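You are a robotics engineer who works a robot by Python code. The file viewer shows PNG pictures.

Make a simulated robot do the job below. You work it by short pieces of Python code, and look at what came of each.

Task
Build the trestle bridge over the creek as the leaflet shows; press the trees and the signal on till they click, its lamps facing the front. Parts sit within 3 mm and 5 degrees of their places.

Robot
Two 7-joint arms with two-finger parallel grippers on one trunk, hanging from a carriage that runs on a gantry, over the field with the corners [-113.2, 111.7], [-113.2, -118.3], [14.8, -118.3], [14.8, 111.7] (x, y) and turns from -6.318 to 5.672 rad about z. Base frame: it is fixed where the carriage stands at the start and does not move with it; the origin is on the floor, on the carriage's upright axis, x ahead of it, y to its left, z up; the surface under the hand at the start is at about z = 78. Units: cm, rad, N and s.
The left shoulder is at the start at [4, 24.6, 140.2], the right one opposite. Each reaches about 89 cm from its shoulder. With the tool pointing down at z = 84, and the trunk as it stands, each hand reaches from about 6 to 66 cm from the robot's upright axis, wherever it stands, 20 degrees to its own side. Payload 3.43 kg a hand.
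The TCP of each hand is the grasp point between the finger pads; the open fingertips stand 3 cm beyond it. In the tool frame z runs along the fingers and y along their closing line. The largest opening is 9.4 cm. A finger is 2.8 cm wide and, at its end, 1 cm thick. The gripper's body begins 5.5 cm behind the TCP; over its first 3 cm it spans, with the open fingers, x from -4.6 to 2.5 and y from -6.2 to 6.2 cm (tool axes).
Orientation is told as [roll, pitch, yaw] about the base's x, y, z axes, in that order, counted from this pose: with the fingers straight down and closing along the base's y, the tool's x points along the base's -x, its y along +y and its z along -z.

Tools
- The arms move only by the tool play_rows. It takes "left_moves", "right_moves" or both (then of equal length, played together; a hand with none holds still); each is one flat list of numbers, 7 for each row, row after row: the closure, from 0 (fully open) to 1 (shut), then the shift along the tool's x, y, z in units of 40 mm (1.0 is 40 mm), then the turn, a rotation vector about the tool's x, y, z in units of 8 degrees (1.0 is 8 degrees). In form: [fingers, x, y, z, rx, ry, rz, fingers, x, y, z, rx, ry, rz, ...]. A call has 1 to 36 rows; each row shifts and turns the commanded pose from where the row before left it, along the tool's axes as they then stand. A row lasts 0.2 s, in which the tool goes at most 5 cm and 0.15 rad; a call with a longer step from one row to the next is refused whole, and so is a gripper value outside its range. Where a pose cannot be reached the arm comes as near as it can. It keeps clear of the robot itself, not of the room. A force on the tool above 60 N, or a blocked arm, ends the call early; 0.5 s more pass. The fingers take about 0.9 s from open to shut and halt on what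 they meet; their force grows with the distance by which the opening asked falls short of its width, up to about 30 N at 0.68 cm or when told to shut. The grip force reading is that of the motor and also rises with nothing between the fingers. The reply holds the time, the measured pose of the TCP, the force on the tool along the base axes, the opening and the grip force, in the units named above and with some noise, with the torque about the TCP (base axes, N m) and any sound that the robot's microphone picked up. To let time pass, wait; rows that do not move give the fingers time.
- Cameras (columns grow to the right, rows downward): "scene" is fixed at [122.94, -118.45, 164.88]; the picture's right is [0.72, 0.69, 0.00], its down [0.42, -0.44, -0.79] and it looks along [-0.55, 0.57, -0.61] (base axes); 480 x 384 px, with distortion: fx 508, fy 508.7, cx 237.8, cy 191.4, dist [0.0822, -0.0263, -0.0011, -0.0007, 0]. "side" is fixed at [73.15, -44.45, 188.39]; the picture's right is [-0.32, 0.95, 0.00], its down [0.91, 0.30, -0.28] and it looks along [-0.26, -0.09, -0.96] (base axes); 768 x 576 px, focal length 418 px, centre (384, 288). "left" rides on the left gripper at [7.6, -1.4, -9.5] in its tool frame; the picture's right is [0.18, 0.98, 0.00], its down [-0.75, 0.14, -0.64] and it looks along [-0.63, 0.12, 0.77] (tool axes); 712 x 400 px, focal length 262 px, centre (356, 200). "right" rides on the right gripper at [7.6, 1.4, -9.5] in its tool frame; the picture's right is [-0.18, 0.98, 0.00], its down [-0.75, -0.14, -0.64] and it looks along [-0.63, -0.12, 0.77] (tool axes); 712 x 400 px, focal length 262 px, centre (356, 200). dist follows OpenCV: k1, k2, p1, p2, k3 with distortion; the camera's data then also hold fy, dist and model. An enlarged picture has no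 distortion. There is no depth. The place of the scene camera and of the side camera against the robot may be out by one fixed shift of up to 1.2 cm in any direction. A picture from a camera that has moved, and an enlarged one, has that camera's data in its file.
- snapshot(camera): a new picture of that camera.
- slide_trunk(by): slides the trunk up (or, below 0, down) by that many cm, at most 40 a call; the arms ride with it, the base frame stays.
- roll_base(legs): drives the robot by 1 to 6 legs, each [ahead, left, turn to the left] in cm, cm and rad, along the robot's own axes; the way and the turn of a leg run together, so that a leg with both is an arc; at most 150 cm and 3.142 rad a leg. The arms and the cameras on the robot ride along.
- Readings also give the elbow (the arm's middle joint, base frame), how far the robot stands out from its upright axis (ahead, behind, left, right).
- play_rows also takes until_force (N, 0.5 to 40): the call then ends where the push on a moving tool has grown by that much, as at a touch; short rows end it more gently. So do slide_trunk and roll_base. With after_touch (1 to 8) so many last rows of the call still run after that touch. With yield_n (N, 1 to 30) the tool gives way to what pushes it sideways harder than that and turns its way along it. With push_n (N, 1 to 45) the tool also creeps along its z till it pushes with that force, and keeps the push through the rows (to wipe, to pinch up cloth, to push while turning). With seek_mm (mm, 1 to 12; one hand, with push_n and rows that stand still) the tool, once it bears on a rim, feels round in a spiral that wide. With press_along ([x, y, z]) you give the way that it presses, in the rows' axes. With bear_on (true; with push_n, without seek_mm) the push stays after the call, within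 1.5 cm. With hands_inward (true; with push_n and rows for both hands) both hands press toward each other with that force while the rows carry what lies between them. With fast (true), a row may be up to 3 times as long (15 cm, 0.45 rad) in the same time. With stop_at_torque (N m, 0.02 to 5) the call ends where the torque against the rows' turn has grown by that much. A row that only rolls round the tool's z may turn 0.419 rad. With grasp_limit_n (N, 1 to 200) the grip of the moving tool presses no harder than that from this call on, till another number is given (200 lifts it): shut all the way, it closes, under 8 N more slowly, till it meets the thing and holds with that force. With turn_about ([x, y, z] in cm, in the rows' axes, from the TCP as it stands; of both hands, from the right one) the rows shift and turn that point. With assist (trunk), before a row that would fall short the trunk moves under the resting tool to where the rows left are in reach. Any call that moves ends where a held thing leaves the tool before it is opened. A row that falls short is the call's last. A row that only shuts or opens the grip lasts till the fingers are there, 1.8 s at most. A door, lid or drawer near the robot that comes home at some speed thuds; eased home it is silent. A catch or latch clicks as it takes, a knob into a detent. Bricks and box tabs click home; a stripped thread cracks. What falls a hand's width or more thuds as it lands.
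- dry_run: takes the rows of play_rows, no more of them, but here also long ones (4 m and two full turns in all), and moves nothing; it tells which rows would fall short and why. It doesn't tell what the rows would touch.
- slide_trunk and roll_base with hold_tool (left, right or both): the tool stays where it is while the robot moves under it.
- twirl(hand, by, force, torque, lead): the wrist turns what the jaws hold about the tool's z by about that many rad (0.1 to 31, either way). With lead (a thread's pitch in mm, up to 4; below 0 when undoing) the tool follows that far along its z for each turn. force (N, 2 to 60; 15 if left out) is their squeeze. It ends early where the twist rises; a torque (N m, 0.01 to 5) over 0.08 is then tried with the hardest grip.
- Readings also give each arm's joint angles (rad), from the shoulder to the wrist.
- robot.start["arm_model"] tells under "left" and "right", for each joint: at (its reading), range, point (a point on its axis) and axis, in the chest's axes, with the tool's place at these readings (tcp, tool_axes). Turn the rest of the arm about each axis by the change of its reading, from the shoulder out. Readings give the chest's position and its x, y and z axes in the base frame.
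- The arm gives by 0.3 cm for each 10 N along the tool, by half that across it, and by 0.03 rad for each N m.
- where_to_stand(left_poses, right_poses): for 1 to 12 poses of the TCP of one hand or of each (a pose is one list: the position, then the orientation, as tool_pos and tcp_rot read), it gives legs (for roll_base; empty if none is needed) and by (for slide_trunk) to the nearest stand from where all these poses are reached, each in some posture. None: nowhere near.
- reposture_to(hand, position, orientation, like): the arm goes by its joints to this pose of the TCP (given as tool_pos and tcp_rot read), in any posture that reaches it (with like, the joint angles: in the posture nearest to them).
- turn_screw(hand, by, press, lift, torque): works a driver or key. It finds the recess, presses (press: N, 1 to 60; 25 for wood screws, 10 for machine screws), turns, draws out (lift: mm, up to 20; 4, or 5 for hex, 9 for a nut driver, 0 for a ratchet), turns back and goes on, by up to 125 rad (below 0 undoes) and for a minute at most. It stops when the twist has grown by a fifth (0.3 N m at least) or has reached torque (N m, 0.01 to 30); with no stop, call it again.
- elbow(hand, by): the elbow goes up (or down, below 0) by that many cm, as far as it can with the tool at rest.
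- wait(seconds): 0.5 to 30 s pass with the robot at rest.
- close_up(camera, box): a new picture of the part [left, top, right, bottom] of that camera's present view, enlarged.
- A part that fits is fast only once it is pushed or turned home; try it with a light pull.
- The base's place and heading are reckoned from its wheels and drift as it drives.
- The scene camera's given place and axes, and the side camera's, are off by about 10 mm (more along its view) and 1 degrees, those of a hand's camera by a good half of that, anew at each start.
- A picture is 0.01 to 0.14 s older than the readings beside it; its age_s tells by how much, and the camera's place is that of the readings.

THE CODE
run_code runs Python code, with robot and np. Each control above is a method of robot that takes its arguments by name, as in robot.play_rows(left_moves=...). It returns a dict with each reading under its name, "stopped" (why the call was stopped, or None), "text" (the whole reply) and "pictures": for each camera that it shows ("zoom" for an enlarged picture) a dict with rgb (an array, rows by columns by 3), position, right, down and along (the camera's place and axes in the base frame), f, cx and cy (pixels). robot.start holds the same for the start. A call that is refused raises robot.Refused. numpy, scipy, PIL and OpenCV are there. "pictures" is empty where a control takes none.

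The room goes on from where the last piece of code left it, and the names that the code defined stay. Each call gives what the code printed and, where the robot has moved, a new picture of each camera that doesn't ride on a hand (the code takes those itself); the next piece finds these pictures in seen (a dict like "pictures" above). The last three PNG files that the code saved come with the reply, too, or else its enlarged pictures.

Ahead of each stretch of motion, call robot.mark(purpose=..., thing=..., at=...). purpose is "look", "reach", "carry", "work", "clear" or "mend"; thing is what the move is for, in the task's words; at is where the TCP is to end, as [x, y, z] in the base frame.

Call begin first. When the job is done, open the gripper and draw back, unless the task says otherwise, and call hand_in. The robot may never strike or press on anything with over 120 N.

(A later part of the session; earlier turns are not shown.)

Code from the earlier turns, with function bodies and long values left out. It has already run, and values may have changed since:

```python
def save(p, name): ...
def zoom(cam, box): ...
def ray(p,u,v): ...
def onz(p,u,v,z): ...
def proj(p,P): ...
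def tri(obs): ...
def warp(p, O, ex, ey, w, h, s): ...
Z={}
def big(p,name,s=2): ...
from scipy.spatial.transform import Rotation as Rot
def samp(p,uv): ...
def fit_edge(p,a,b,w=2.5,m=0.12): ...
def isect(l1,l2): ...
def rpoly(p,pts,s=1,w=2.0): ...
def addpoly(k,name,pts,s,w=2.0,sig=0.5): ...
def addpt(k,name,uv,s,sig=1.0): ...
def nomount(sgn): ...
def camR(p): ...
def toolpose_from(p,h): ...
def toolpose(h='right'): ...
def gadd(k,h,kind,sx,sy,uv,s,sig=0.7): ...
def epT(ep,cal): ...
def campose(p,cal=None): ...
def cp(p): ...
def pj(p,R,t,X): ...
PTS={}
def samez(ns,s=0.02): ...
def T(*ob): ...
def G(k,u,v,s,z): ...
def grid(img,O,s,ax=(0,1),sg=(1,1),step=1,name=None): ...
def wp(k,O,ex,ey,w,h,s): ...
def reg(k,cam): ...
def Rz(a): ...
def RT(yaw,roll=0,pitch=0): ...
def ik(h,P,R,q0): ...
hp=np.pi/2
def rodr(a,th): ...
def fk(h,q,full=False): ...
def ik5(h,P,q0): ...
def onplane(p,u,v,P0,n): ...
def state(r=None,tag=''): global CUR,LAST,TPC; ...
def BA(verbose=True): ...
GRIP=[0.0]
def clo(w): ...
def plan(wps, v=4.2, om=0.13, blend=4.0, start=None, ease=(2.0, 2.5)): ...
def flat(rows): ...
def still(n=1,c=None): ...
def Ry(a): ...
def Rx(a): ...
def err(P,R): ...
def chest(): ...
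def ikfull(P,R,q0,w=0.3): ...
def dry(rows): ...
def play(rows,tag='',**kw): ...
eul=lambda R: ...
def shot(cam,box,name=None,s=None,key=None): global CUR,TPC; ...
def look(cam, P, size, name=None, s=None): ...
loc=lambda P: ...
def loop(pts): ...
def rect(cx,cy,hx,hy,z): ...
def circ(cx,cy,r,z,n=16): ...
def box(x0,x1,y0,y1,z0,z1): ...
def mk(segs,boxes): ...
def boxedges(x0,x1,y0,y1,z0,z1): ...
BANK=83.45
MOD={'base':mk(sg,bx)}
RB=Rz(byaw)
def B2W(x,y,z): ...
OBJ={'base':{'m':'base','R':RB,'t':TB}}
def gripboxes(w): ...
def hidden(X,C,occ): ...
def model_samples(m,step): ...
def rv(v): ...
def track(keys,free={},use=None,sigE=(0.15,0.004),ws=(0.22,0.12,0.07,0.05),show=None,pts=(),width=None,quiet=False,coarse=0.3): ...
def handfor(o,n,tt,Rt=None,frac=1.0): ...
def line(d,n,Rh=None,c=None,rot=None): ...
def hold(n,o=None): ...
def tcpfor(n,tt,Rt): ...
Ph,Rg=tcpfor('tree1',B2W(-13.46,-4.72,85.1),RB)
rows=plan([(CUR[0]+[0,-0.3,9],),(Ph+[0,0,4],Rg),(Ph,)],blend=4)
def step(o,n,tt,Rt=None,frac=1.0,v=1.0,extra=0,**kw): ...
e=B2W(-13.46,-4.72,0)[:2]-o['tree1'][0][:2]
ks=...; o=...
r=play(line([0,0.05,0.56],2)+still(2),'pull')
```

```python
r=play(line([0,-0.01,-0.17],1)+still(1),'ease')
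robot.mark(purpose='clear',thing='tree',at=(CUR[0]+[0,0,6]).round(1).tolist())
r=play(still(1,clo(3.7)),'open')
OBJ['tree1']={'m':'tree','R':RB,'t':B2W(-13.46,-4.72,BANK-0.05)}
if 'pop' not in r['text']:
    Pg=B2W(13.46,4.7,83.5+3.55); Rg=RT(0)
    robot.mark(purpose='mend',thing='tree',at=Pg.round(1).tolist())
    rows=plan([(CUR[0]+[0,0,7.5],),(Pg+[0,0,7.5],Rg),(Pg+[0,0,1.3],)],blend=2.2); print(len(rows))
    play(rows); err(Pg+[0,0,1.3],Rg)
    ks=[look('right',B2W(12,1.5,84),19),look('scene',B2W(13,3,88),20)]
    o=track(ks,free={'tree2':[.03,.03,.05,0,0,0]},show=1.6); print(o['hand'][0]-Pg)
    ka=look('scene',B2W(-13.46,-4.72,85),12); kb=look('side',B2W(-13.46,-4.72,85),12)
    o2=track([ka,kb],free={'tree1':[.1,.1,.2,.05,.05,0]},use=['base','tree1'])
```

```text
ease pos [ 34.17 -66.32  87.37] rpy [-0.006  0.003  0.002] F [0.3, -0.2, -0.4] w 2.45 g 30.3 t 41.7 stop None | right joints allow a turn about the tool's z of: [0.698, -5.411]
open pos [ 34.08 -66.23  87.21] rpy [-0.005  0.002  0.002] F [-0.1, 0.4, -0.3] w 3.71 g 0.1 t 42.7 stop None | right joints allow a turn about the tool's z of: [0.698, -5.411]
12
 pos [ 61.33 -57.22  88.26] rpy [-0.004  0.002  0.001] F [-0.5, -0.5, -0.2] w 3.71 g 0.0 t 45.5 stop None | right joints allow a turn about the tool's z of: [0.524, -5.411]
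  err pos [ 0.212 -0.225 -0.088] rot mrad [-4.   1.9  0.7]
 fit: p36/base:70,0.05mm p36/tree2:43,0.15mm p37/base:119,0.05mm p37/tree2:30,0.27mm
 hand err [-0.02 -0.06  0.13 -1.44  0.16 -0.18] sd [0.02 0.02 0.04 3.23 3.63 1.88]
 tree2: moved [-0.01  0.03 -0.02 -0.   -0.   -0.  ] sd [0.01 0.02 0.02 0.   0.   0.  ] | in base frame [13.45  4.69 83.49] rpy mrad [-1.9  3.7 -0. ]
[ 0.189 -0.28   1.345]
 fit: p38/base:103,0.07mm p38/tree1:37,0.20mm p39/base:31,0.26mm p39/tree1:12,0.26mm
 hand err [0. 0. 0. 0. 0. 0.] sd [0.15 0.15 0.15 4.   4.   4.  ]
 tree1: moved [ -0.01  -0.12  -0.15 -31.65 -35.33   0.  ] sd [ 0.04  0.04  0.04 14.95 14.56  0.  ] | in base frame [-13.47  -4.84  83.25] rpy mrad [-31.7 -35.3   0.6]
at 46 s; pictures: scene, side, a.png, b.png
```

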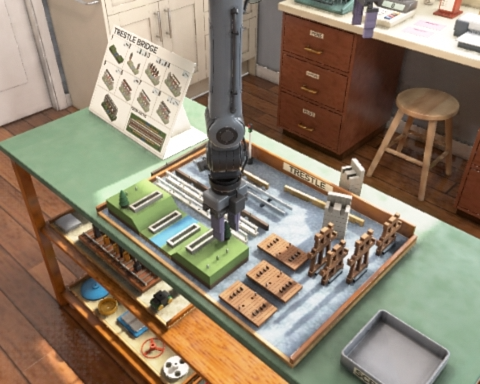

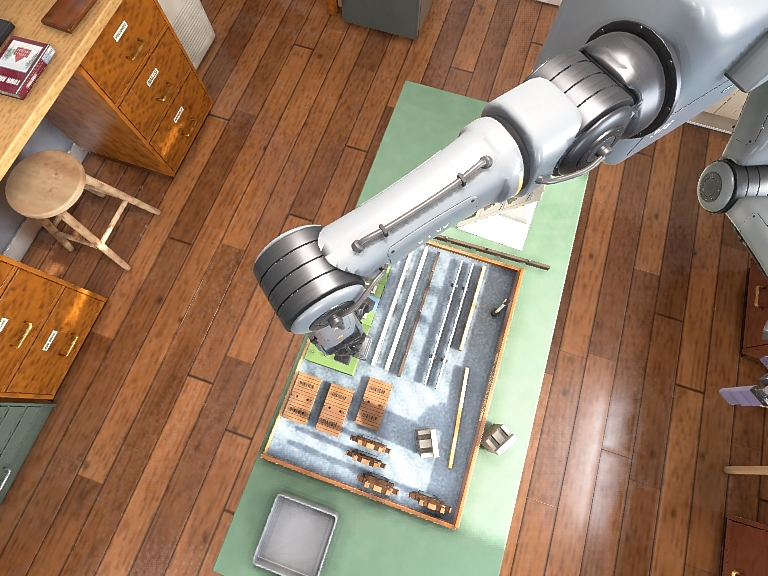

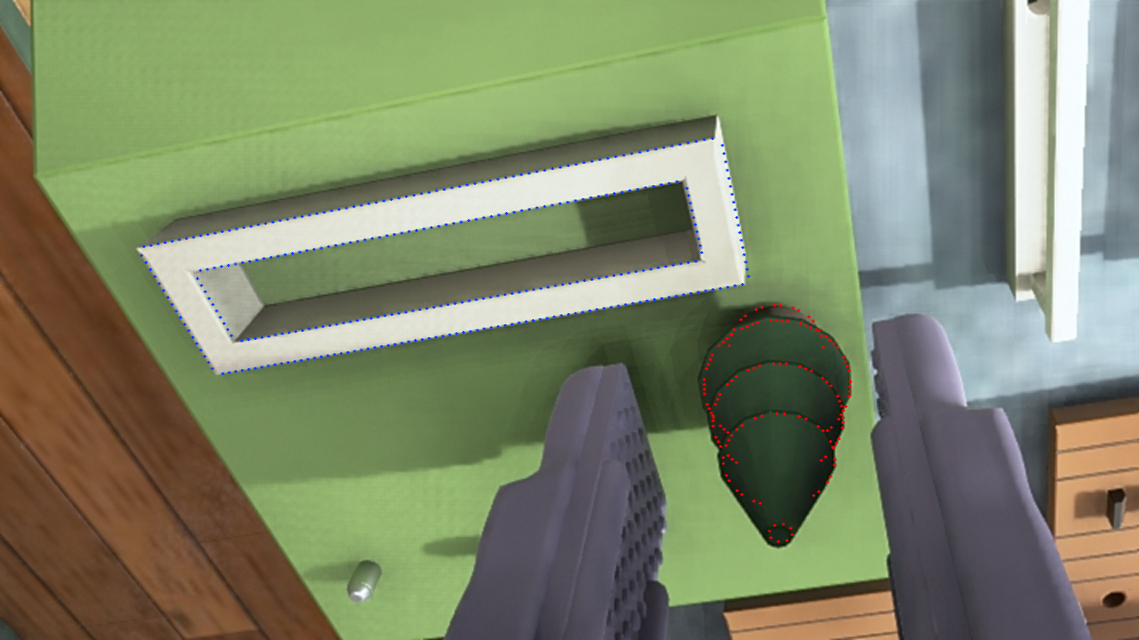

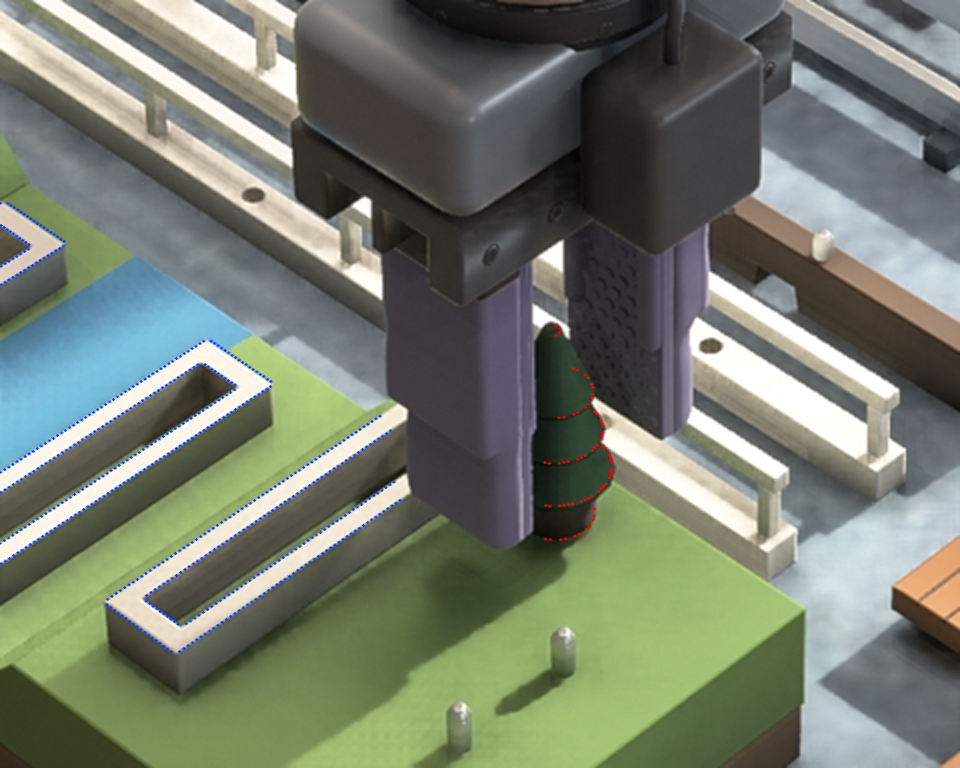

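```python
print(o['hand'][0],o['rep'][0])
for i in range(4):
    r=robot.wait(seconds=0.5); state(r)
    k=look('right',B2W(12,1.5,84),19); o=track([k],quiet=True); print('   true',o['hand'][0],np.round(np.array(eul(o['hand'][1]))*1e3,1),'rep',o['rep'][0],'age',Z[k]['age_s'],r['right_tool_pos'],r['right_joint angles'],r['chest position'])
```

```text
[ 61.31  -57.277  88.395] [ 61.333 -57.222  88.262]
 pos [ 61.34 -57.24  88.3 ] rpy [-0.004  0.001  0.001] F [-0.7, -0.5, 0.9] w 3.71 g 0.0 t 46.0 stop None
   true [ 61.327 -57.319  88.436] [-5.2  0.4  0.8] rep [ 61.342 -57.245  88.299] age 0.04 [61.38, -57.3, 88.61] [0.082, 1.56, -1.679, 1.663, 0.023, -0.105, 2.461] [14.43, -23.29, 147.36]
 pos [ 61.35 -57.23  88.3 ] rpy [-0.004  0.001  0.001] F [0.2, 0.4, -1.0] w 3.71 g 0.0 t 46.5 stop None
   true [ 61.333 -57.317  88.439] [-5.3  0.6  0.9] rep [ 61.353 -57.234  88.3  ] age 0.05 [61.38, -57.3, 88.61] [0.082, 1.56, -1.679, 1.663, 0.023, -0.105, 2.461] [14.43, -23.29, 147.36]
 pos [ 61.35 -57.23  88.3 ] rpy [-0.004  0.001  0.001] F [-0.5, 0.3, 0.9] w 3.71 g 0.0 t 47.0 stop None
   true [ 61.336 -57.317  88.438] [-5.4  0.7  0.8] rep [ 61.353 -57.234  88.3  ] age 0.027 [61.38, -57.3, 88.61] [0.082, 1.56, -1.679, 1.663, 0.023, -0.105, 2.461] [14.43, -23.29, 147.36]
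 pos [ 61.34 -57.23  88.3 ] rpy [-0.004  0.001  0.001] F [0.6, -0.4, 0.5] w 3.71 g 0.0 t 47.5 stop None
   true [ 61.33  -57.315  88.436] [-5.4  0.6  0.9] rep [ 61.343 -57.233  88.3  ] age 0.037 [61.38, -57.3, 88.61] [0.082, 1.56, -1.679, 1.663, 0.023, -0.105, 2.461] [14.43, -23.29, 147.36]
at 48 s; pictures: scene, side, 264_zoom.png, 269_zoom.png, 274_zoom.png
```

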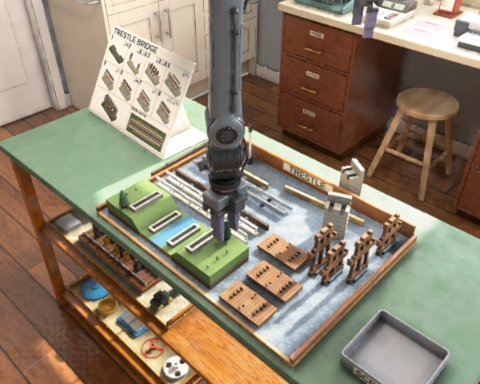

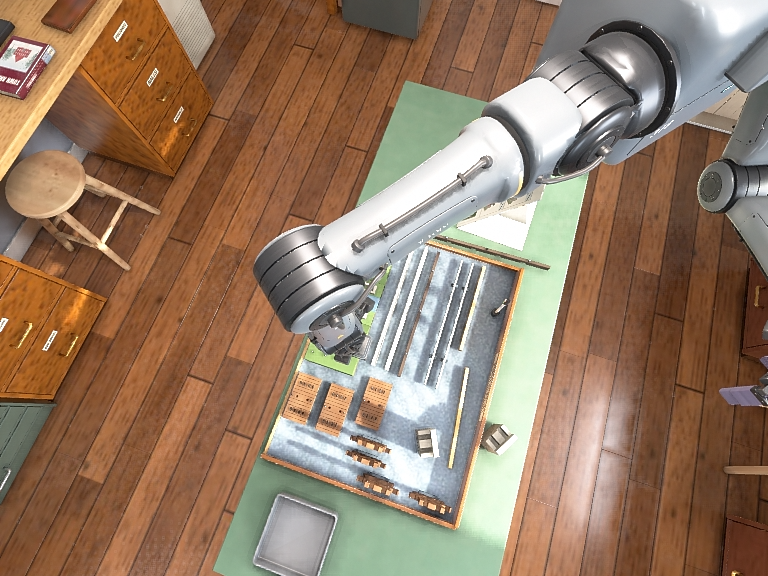

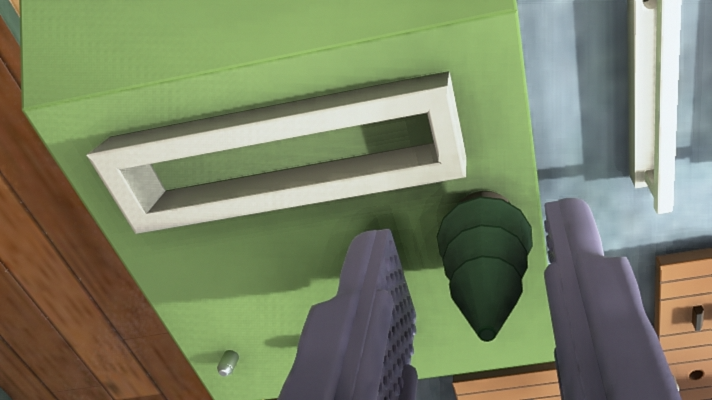

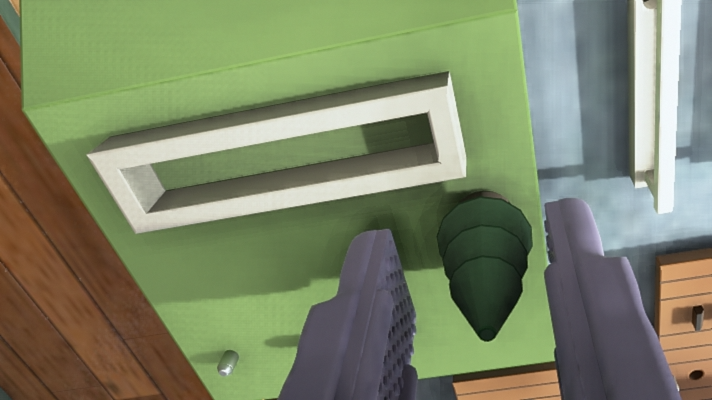

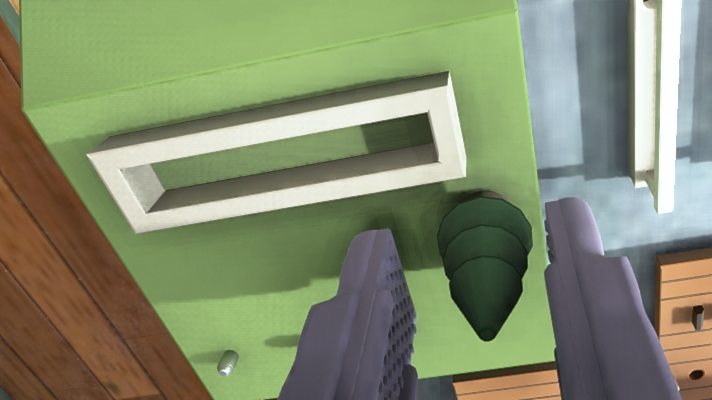

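```python
Pg=B2W(13.5,4.7,83.5+3.55)
play(plan([(Pg,RT(0))],start=o['hand'],v=1.0,ease=(1,1.5))+still(1,1.0),'grip')
robot.mark(purpose='work',thing='tree',at=(Pg-[0,0,.2]).round(1).tolist())
r=play(line([0,0,-0.65],3),'press',until_force=15)
```

```text
grip pos [ 61.06 -56.99  87.21] rpy [ 0.005  0.001 -0.002] F [-0.3, 0.2, 0.2] w 2.35 g 30.1 t 49.1 stop None | right joints allow a turn about the tool's z of: [0.524, -5.411]
press pos [ 61.15 -56.85  86.93] rpy [ 0.002  0.001 -0.004] F [0.7, 0.1, -0.1] w 2.35 g 29.9 t 50.4 stop stopped in row 3 (right hand): the force on the tool changed by as much as was asked; the commanded pose now lies on the row's line, as far along as the tool got | right joints allow a turn about the tool's z of: [0.524, -5.411] / heard: snap / stopped in row 3 (right hand): the force on the tool changed by as much as was asked; the commanded pose now lies on the row's line, as far along as the tool got
at 50 s; pictures: scene, side
```

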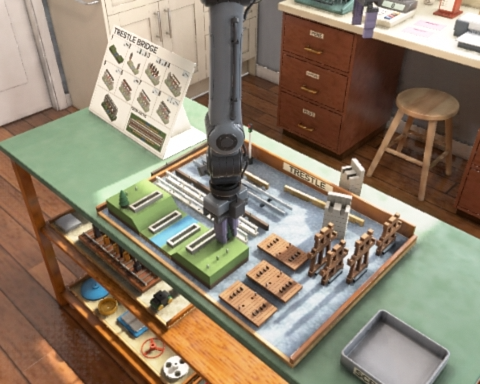

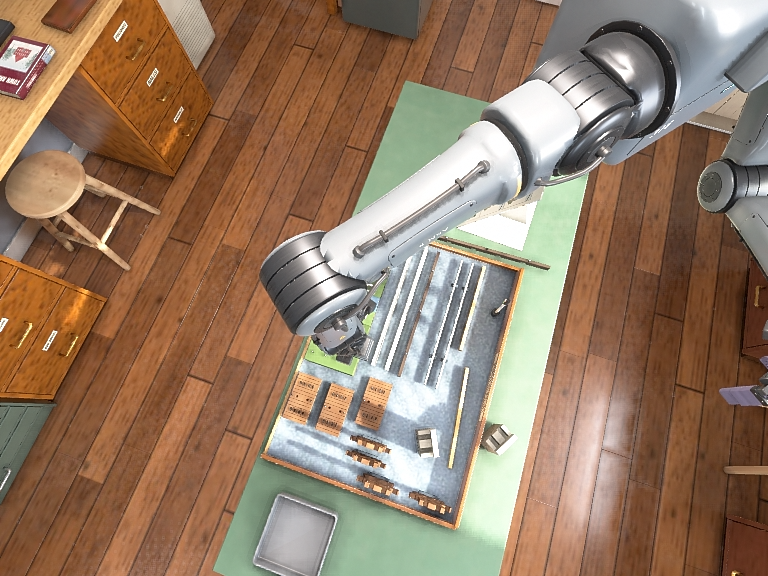

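```python
rows=line([0,0,0.2],4)+line([0,0,-0.12],1)+still(1,clo(3.7))
r=play(rows,'pull',until_force=1.5,after_touch=2)
def abut(hx=1.86,hy=2.80,zs=9.2,zw=11.32,xw=0.75,a=0.84,b=1.96,d=1.15):
    s=rect((xw+hx)/2,0,(hx-xw)/2,hy,zw)
    for y0,y1 in ((-hy,-b),(-a,a),(b,hy)): s+=rect((xw-hx)/2,(y0+y1)/2,(xw+hx)/2,(y1-y0)/2,zs)
    s+=rect(0,0,hx,hy,0.0)
    for y in (-hy,hy): s+=[((-hx,y,0),(-hx,y,zs)),((hx,y,0),(hx,y,zw)),((xw,y,zs),(xw,y,zw))]
    return mk(s,[box(-hx,hx,-hy,hy,0,zs-d),box(xw,hx,-hy,hy,0,zw)]+[box(-hx,xw,y0,y1,0,zs) for y0,y1 in ((-hy,-b),(-a,a),(b,hy))])
MOD['abut']=abut()
for n in ('A1','A2'):
    W=np.array([PTS[f'{n}w{i}'] for i in range(4)]); ln=(W[2]+W[3]-W[0]-W[1])/2; nrm=(W[1]+W[2]-W[0]-W[3])/2; a=np.arctan2(ln[1],ln[0])+hp
    c=W.mean(0)-Rz(a)@[1.305,0,11.32]; print(n,np.linalg.norm(ln),np.linalg.norm(nrm),np.degrees(a),c); OBJ[n]={'m':'abut','R':Rz(a),'t':c}
ks=[look('scene',[73,-27,86],26),look('side',[73,-26,86],32)]
o=track(ks,free={'A1':[.1,.1,.1,0,0,.02],'A2':[.1,.1,.1,0,0,.02]},use=['A1','A2'],show=2)
```

```text
pull pos [ 61.05 -56.77  86.88] rpy [ 0.002  0.    -0.004] F [1.0, 0.4, 0.1] w 3.77 g 0.1 t 52.5 stop None | right joints allow a turn about the tool's z of: [0.524, -5.411] / a touch in row 3; it went on from row 5
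A1 5.634195719324174 1.1025054428758594 114.97066701073174 [ 75.856 -33.859  79.096]
A2 5.6231129749751485 1.116095350779794 58.53237123383207 [ 69.867 -18.515  77.915]
 fit: p44/A1:125,0.11mm p44/A2:116,0.11mm p45/A1:144,0.10mm p45/A2:140,0.09mm
 hand err [0. 0. 0. 0. 0. 0.] sd [0.15 0.15 0.15 4.   4.   4.  ]
 A1: moved [-0.    0.    0.    0.   -0.   -2.44] sd [0.01 0.   0.01 0.   0.   1.87] | in base frame [28.22 27.82 79.1 ] rpy mrad [   0.    -0.  2002.8]
 A2: moved [-0.    0.    0.    0.    0.    0.09] sd [0.01 0.01 0.01 0.   0.   2.02] | in base frame [22.26 43.17 77.92] rpy mrad [   0.     0.  1020.3]
at 53 s; pictures: scene, side, a.png, b.png
```

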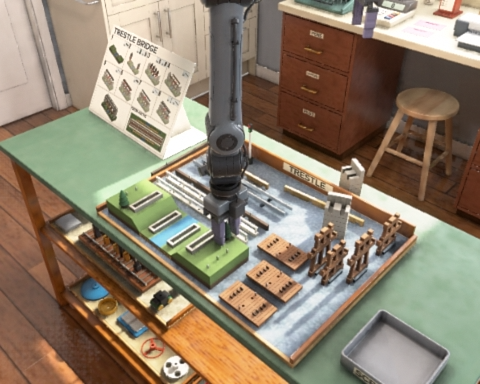

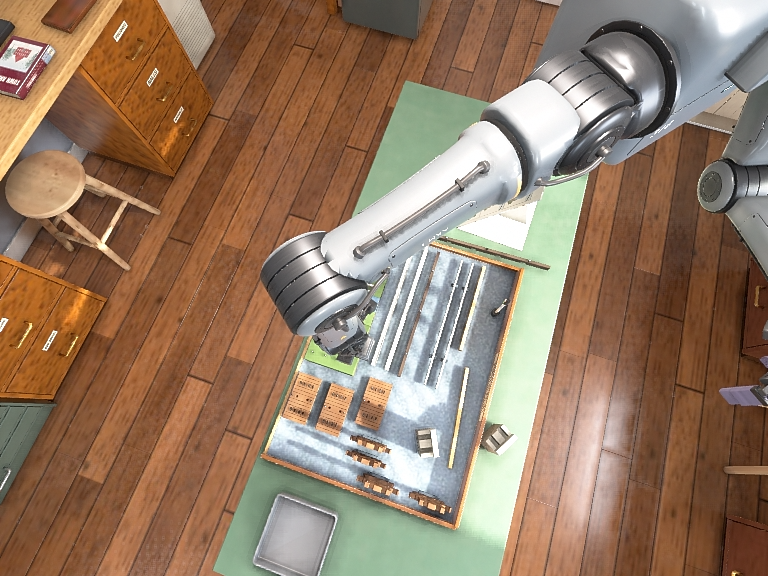

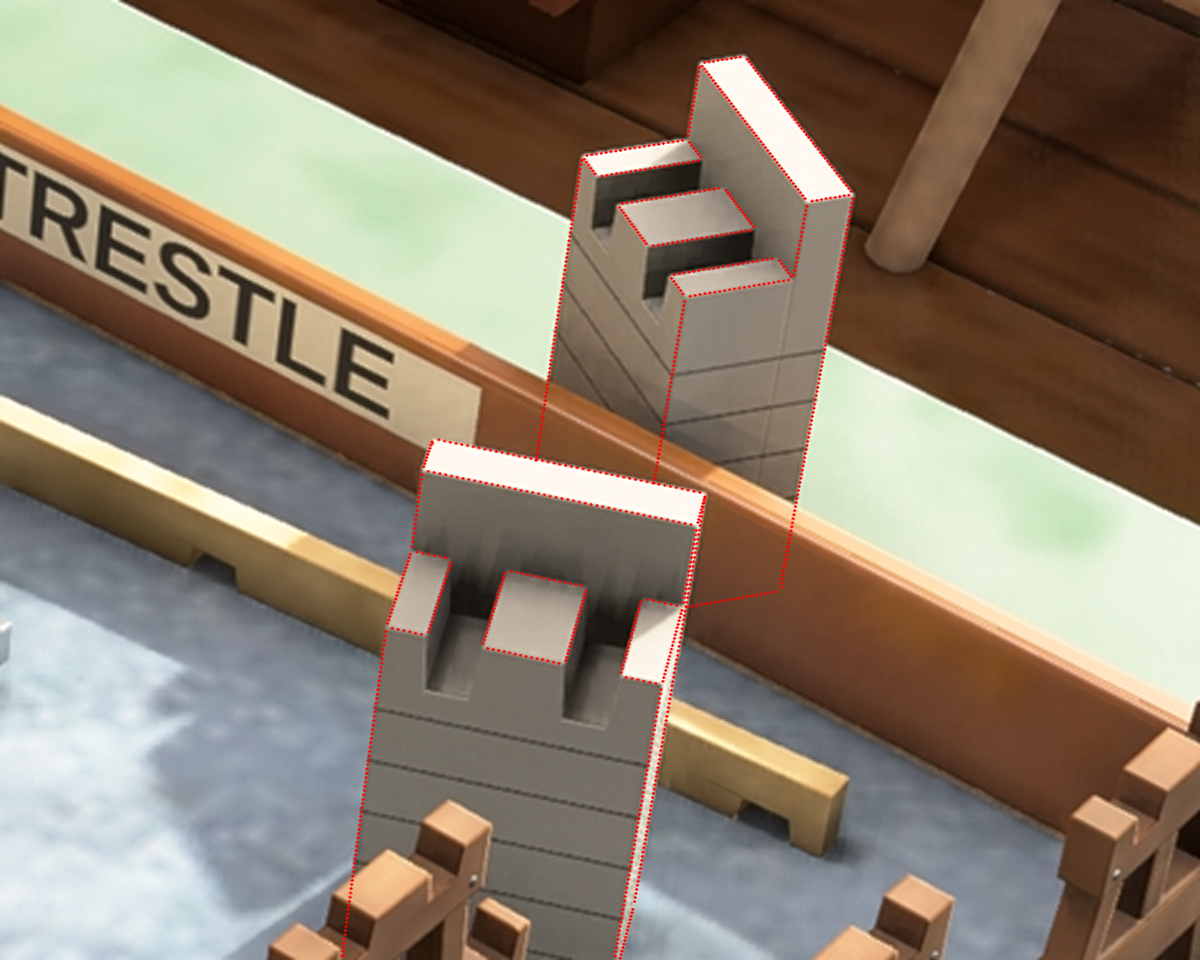

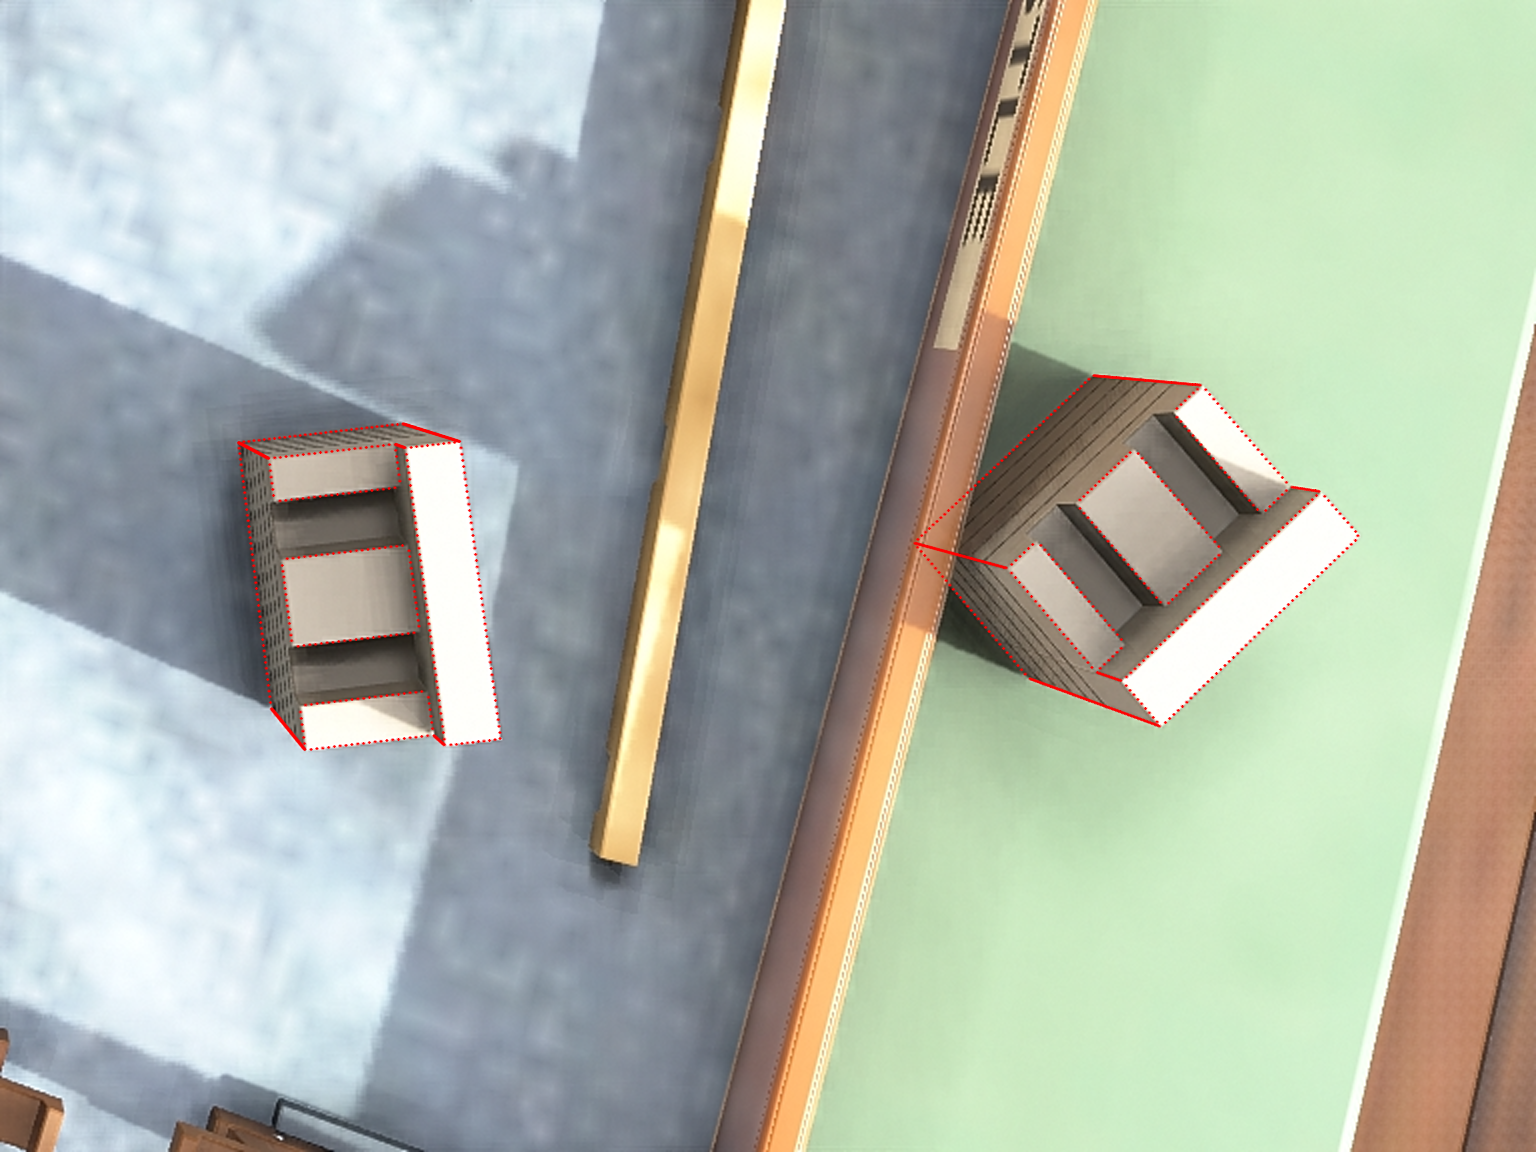

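```python
OBJ['tree2']['t']=B2W(13.46,4.7,BANK-.07); OBJ['tree1']={'m':'tree','R':RB,'t':B2W(-13.46,-4.72,BANK-0.07)}
def gpose(n,lp,yaw=0):
    o_=OBJ[n]; a=np.arctan2(o_['R'][1,0],o_['R'][0,0]); return o_['t']+o_['R']@np.array(lp,float), RT(a+yaw)
Pg,Rg=gpose('A1',[-0.75,0,9.35]); Ph=Pg+[0,0,6]
robot.mark(purpose='reach',thing='abutment',at=Pg.round(1).tolist())
rows=plan([(CUR[0]+[0,0,10],),(Ph+[0,0,3.5],Rg,clo(7.2)),(Ph,)],blend=3,om=0.145); print(len(rows))
play(rows); err(Ph,Rg); print(LAST['right_joint angles'])
ks=[look('right',OBJ['A1']['t']+[0,0,7],16),look('scene',OBJ['A1']['t']+[0,0,8],20)]
o=track(ks,free={'A1':[.05,.05,.03,0,0,.01]},use=['A1'],show=1.5)
ka=look('scene',B2W(13.46,4.72,85),12); kb=look('side',B2W(13.46,4.72,85),12)
o2=track([ka,kb],free={'tree2':[.02,.02,.2,.0,.0,0]},use=['base','tree2'])
```

```text
20
 pos [ 76.13 -34.67  94.4 ] rpy [-0.001 -0.005  2.003] F [0.6, -0.2, -0.7] w 7.14 g 0.1 t 56.9 stop None | right joints allow a turn about the tool's z of: [2.443, -3.491]
  err pos [-0.042 -0.127 -0.049] rot mrad [ 4.6  1.6 -1.5]
[0.3, 1.391, -0.997, 1.557, -0.873, -0.161, 0.503]
 fit: p46/A1:116,0.05mm p47/A1:137,0.11mm
 hand err [ 0.1  -0.02 -0.06 -0.68 -1.4  -1.82] sd [0.02 0.03 0.03 1.59 1.43 2.95]
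 A1: moved [ 0.   -0.    0.01 -0.    0.    0.08] sd [0.03 0.   0.02 0.   0.   2.37] | in base frame [28.22 27.82 79.11] rpy mrad [   0.    -0.  2002.9]
 fit: p48/base:98,0.07mm p48/tree2:35,0.32mm p49/base:21,0.19mm p49/tree2:24,0.30mm
 hand err [0. 0. 0. 0. 0. 0.] sd [0.15 0.15 0.15 4.   4.   4.  ]
 tree2: moved [ 0.   -0.   -0.02 -0.    0.    0.  ] sd [0.01 0.01 0.02 0.   0.   0.  ] | in base frame [13.46  4.7  83.36] rpy mrad [-1.9  3.7 -0. ]
at 57 s; pictures: scene, side, a.png, b.png
```

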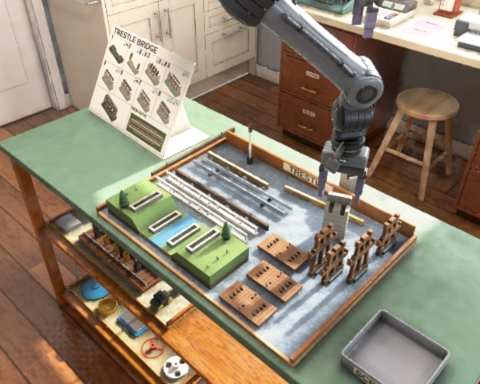

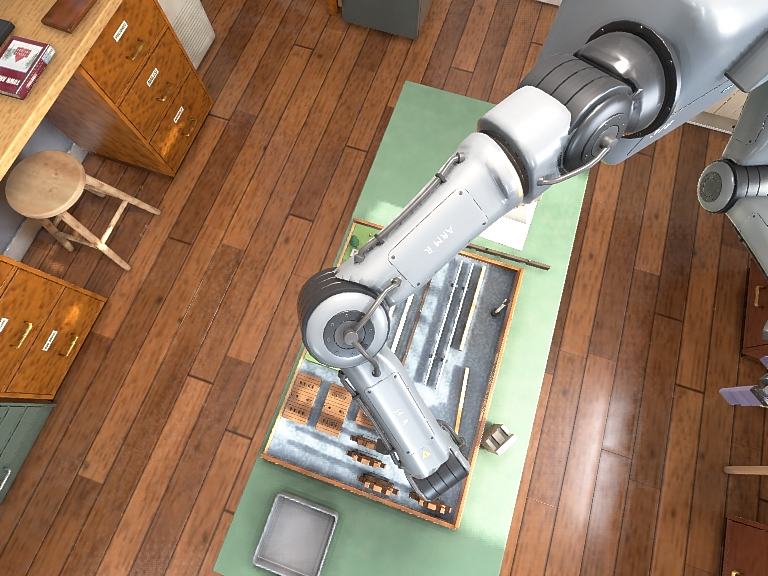

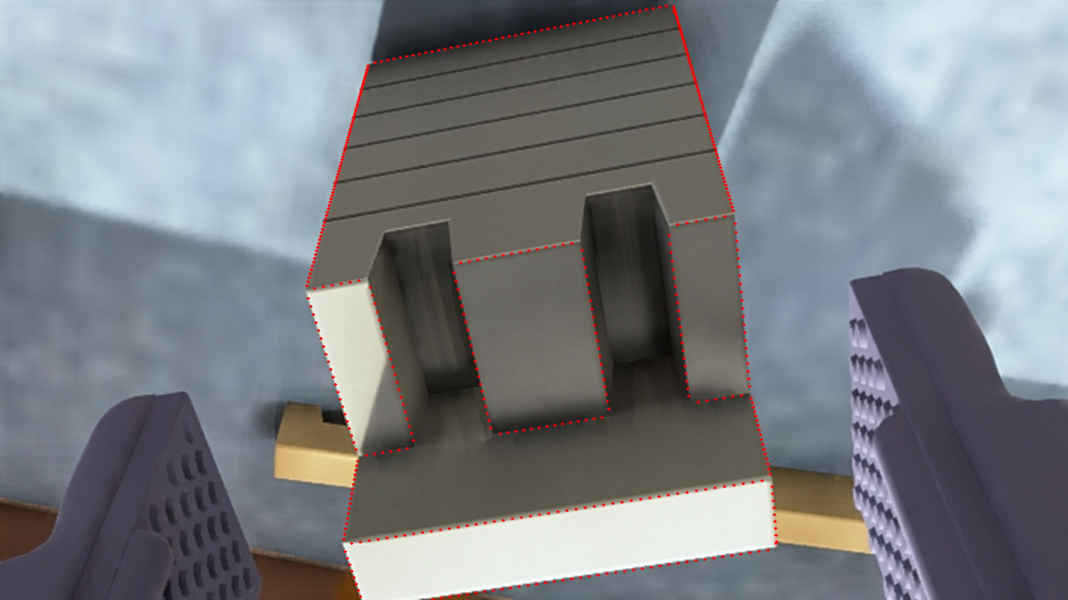

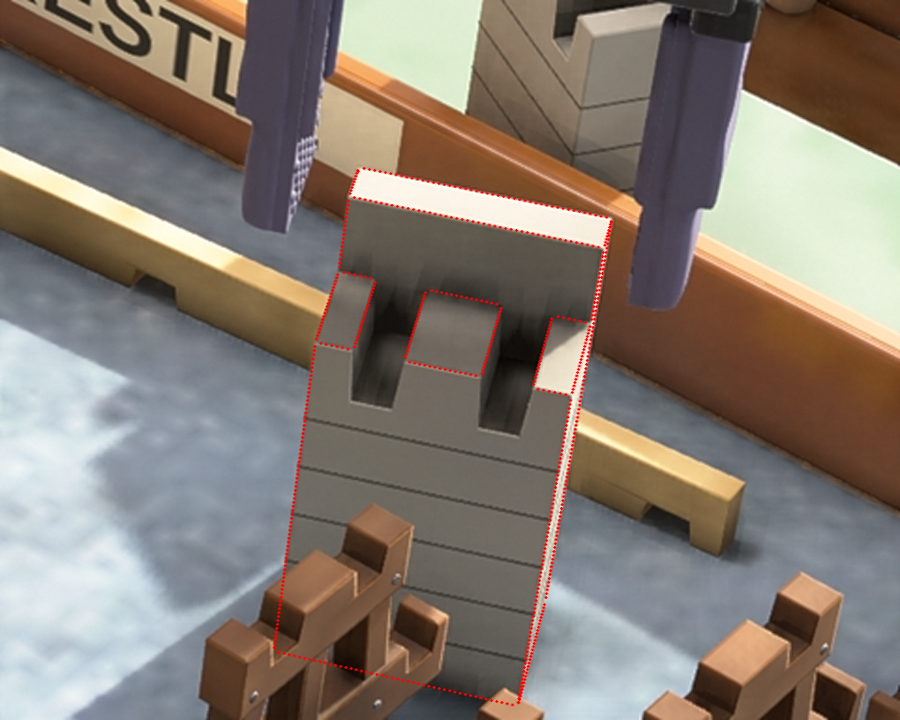

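```python
def grasp(o,Pg,Rg,v=2.2,**kw):
    return play(plan([(Pg,Rg)],start=o['hand'],v=v)+still(1,1.0),'grip',**kw)
def hold(n,centre=True):
    t,R=OBJ[n]['t'],OBJ[n]['R']; th,Rh=CUR
    OBJ[n]={'m':OBJ[n]['m'],'held':True,'R':Rh.T@R,'t':Rh.T@(t-th)}
    if centre: OBJ[n]['t'][1]=0
    print('in hand',OBJ[n]['t'])
def drop(n,o): t,R=o[n]; OBJ[n]={'m':OBJ[n]['m'],'R':R,'t':t}
grasp(o,Pg,Rg,grasp_limit_n=22); hold('A1')
ks=[look('right',CUR[0]+[0,0,-3],13),look('scene',CUR[0]+[0,0,-2],20)]
o=track(ks,free={'A1':[.15,.1,.15,.01,.01,.01]},use=['A1'],show=1.3); print(OBJ['A1']['t'])
if abs(LAST['right_grip_width']-5.5)<0.3:
    RL=RB@Rz(np.pi); Ph,Rg=tcpfor('A1',B2W(-16.88,0,85.2),RL)
    robot.mark(purpose='carry',thing='abutment',at=(Ph-[0,0,1.8]).round(1).tolist())
    rows=plan([(CUR[0]+[-0.5,0,8.5],),(Ph+[0,0,2.8],Rg),(Ph,)],blend=[4,1.4]); print(len(rows))
    play(rows); err(Ph,Rg); print(LAST['right_joint angles'])
    ks=[look('right',B2W(-13,0,86),24),look('scene',B2W(-15,0,89),22),shot('right',[0,0,712,400])]
    o=track(ks,free={'A1':[.05,.05,.05,.005,.005,.005]},use=['A1','base','tree1'],show=1.6)
```

```text
grip pos [ 76.15 -34.47  88.61] rpy [ 0.001 -0.005  2.007] F [-0.4, 0.2, -0.3] w 6.0 g 20.2 t 59.4 stop None | right joints allow a turn about the tool's z of: [6.283, -3.491]
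in hand [-0.631  0.     9.506]
 fit: p50/A1:66,0.05mm p51/A1:84,0.10mm
 hand err [ 0.05 -0.09 -0.04  0.59 -1.04 -0.29] sd [0.05 0.09 0.08 2.92 2.39 3.46]
 A1: moved [ 0.01  0.01  0.13  1.32 -2.49  0.19] sd [0.02 0.01 0.03 1.77 2.12 3.99] | in base frame [28.27 27.74 79.19] rpy mrad [   0.1   -2.6 2002.8]
[-0.644  0.015  9.379]
at 59 s; pictures: scene, side, a.png, b.png
```

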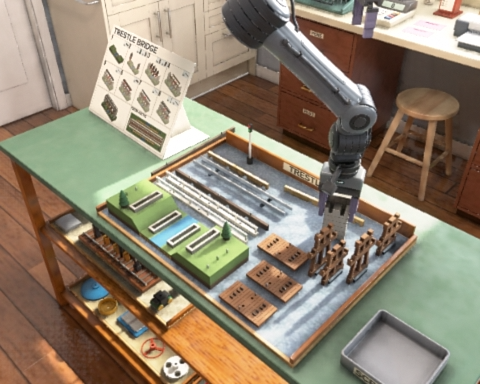

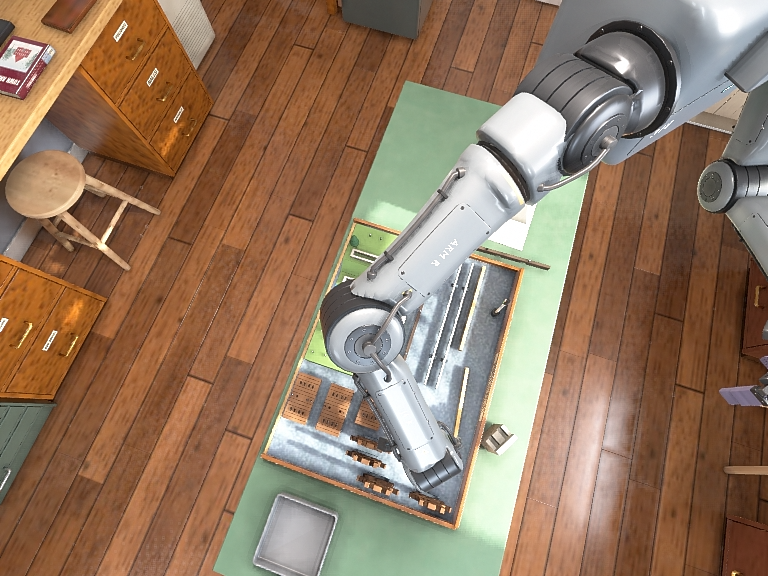

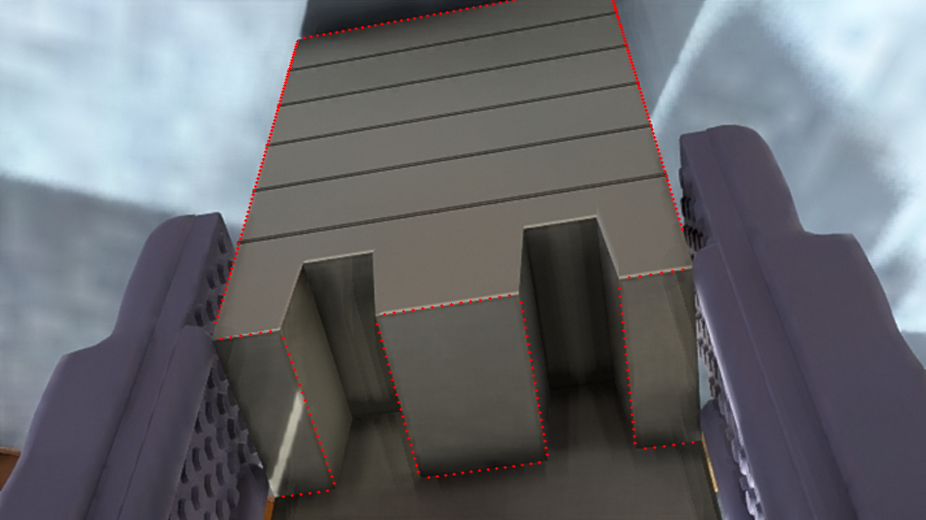

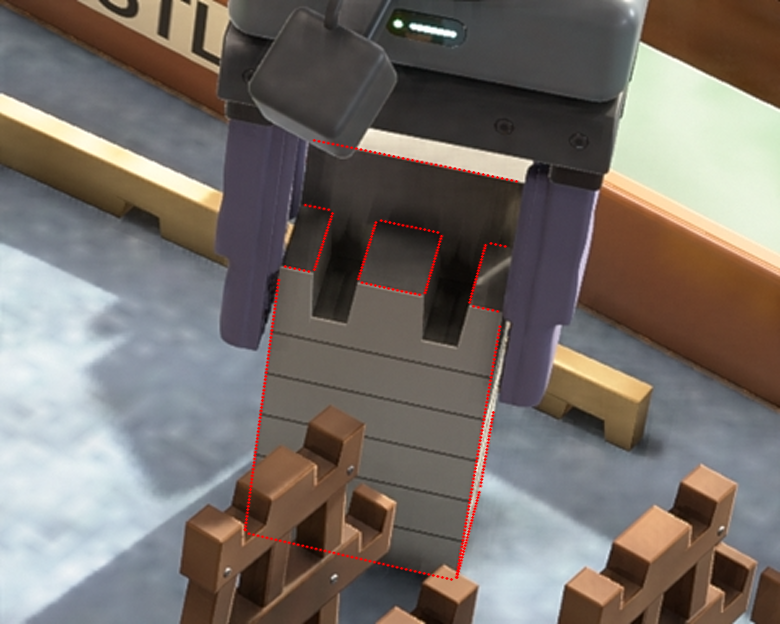

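```python
drop('A1',o); OBJ['A1']['t'][2]=79.1
Pg,Rg=gpose('A1',[-1.1,0,9.65])
robot.mark(purpose='mend',thing='abutment',at=Pg.round(1).tolist())
rows=still(1,clo(6.6)); GRIP[0]=clo(6.6); rows+=plan([(Pg,Rg)],start=o['hand'],v=1,ease=(1,1))+still(1,1.0)
play(rows,'regrip'); hold('A1')
ks=[look('right',CUR[0]+[0,0,-4],15),look('scene',CUR[0]+[0,0,-2],20)]
o=track(ks,free={'A1':[.15,.1,.15,.01,.01,.01]},use=['A1'],show=1.3); print(OBJ['A1']['t'])
if abs(LAST['right_grip_width']-5.5)<0.25:
    RL=RB@Rz(np.pi); Ph,Rg=tcpfor('A1',B2W(-16.88,0,85.2),RL)
    robot.mark(purpose='carry',thing='abutment',at=(Ph-[0,0,1.8]).round(1).tolist())
    rows=plan([(CUR[0]+[-0.5,0,8.5],),(Ph+[0,0,2.8],Rg),(Ph,)],blend=[4,1.4]); print(len(rows))
    play(rows); err(Ph,Rg); print(LAST['right_joint angles'])
    ks=[look('right',B2W(-13,0,86),24),look('scene',B2W(-15,0,89),22),shot('right',[0,0,712,400])]
    o=track(ks,free={'A1':[.05,.05,.05,.005,.005,.005]},use=['A1','base','tree1'],show=1.6)
```

```text
regrip pos [ 76.24 -34.89  88.8 ] rpy [0.006 0.007 2.002] F [-1.3, 0.0, 2.7] w 5.61 g 18.1 t 61.5 stop None | right joints allow a turn about the tool's z of: [6.283, -3.491]
in hand [-1.077  0.     9.689]
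 fit: p52/A1:63,0.07mm p53/A1:74,0.10mm
 hand err [ 0.12  0.   -0.03  0.95  0.08 -1.23] sd [0.05 0.09 0.08 2.96 2.4  3.43]
 A1: moved [ 0.03 -0.02  0.07  2.78  1.18  1.49] sd [0.01 0.01 0.03 1.68 2.26 3.79] | in base frame [28.27 27.73 79.14] rpy mrad [   2.6   -2.3 2003. ]
[-1.105 -0.015  9.621]
17
 pos [ 31.9  -61.74  94.48] rpy [0.002 0.009 3.141] F [-0.1, -0.1, -1.7] w 5.61 g 18.3 t 65.2 stop None | right joints allow a turn about the tool's z of: [4.189, -1.92]
  err pos [ 0.086 -0.017 -0.351] rot mrad [ 1.8 -0.6  2.5]
[-0.475, 1.276, -1.899, 1.962, 0.955, -0.517, -1.147]
 fit: p54/A1:51,0.11mm p54/base:70,0.09mm p54/tree1:35,0.22mm p55/A1:74,0.21mm p55/base:75,0.08mm p55/tree1:35,0.16mm p56/A1:63,0.17mm p56/base:70,0.08mm p56/tree1:49,0.40mm
 hand err [-0.2  -0.28  0.07  7.73 -4.62  0.48] sd [0.03 0.02 0.02 2.14 2.6  1.17]
 A1: moved [ 0.05  0.03 -0.07  3.42  1.76  2.88] sd [0.01 0.01 0.02 1.54 1.83 2.91] | in base frame [-17.    -0.23  84.84] rpy mrad [   -6.      7.  -3135.8]
at 65 s; pictures: scene, side, a.png, b.png, c.png
```

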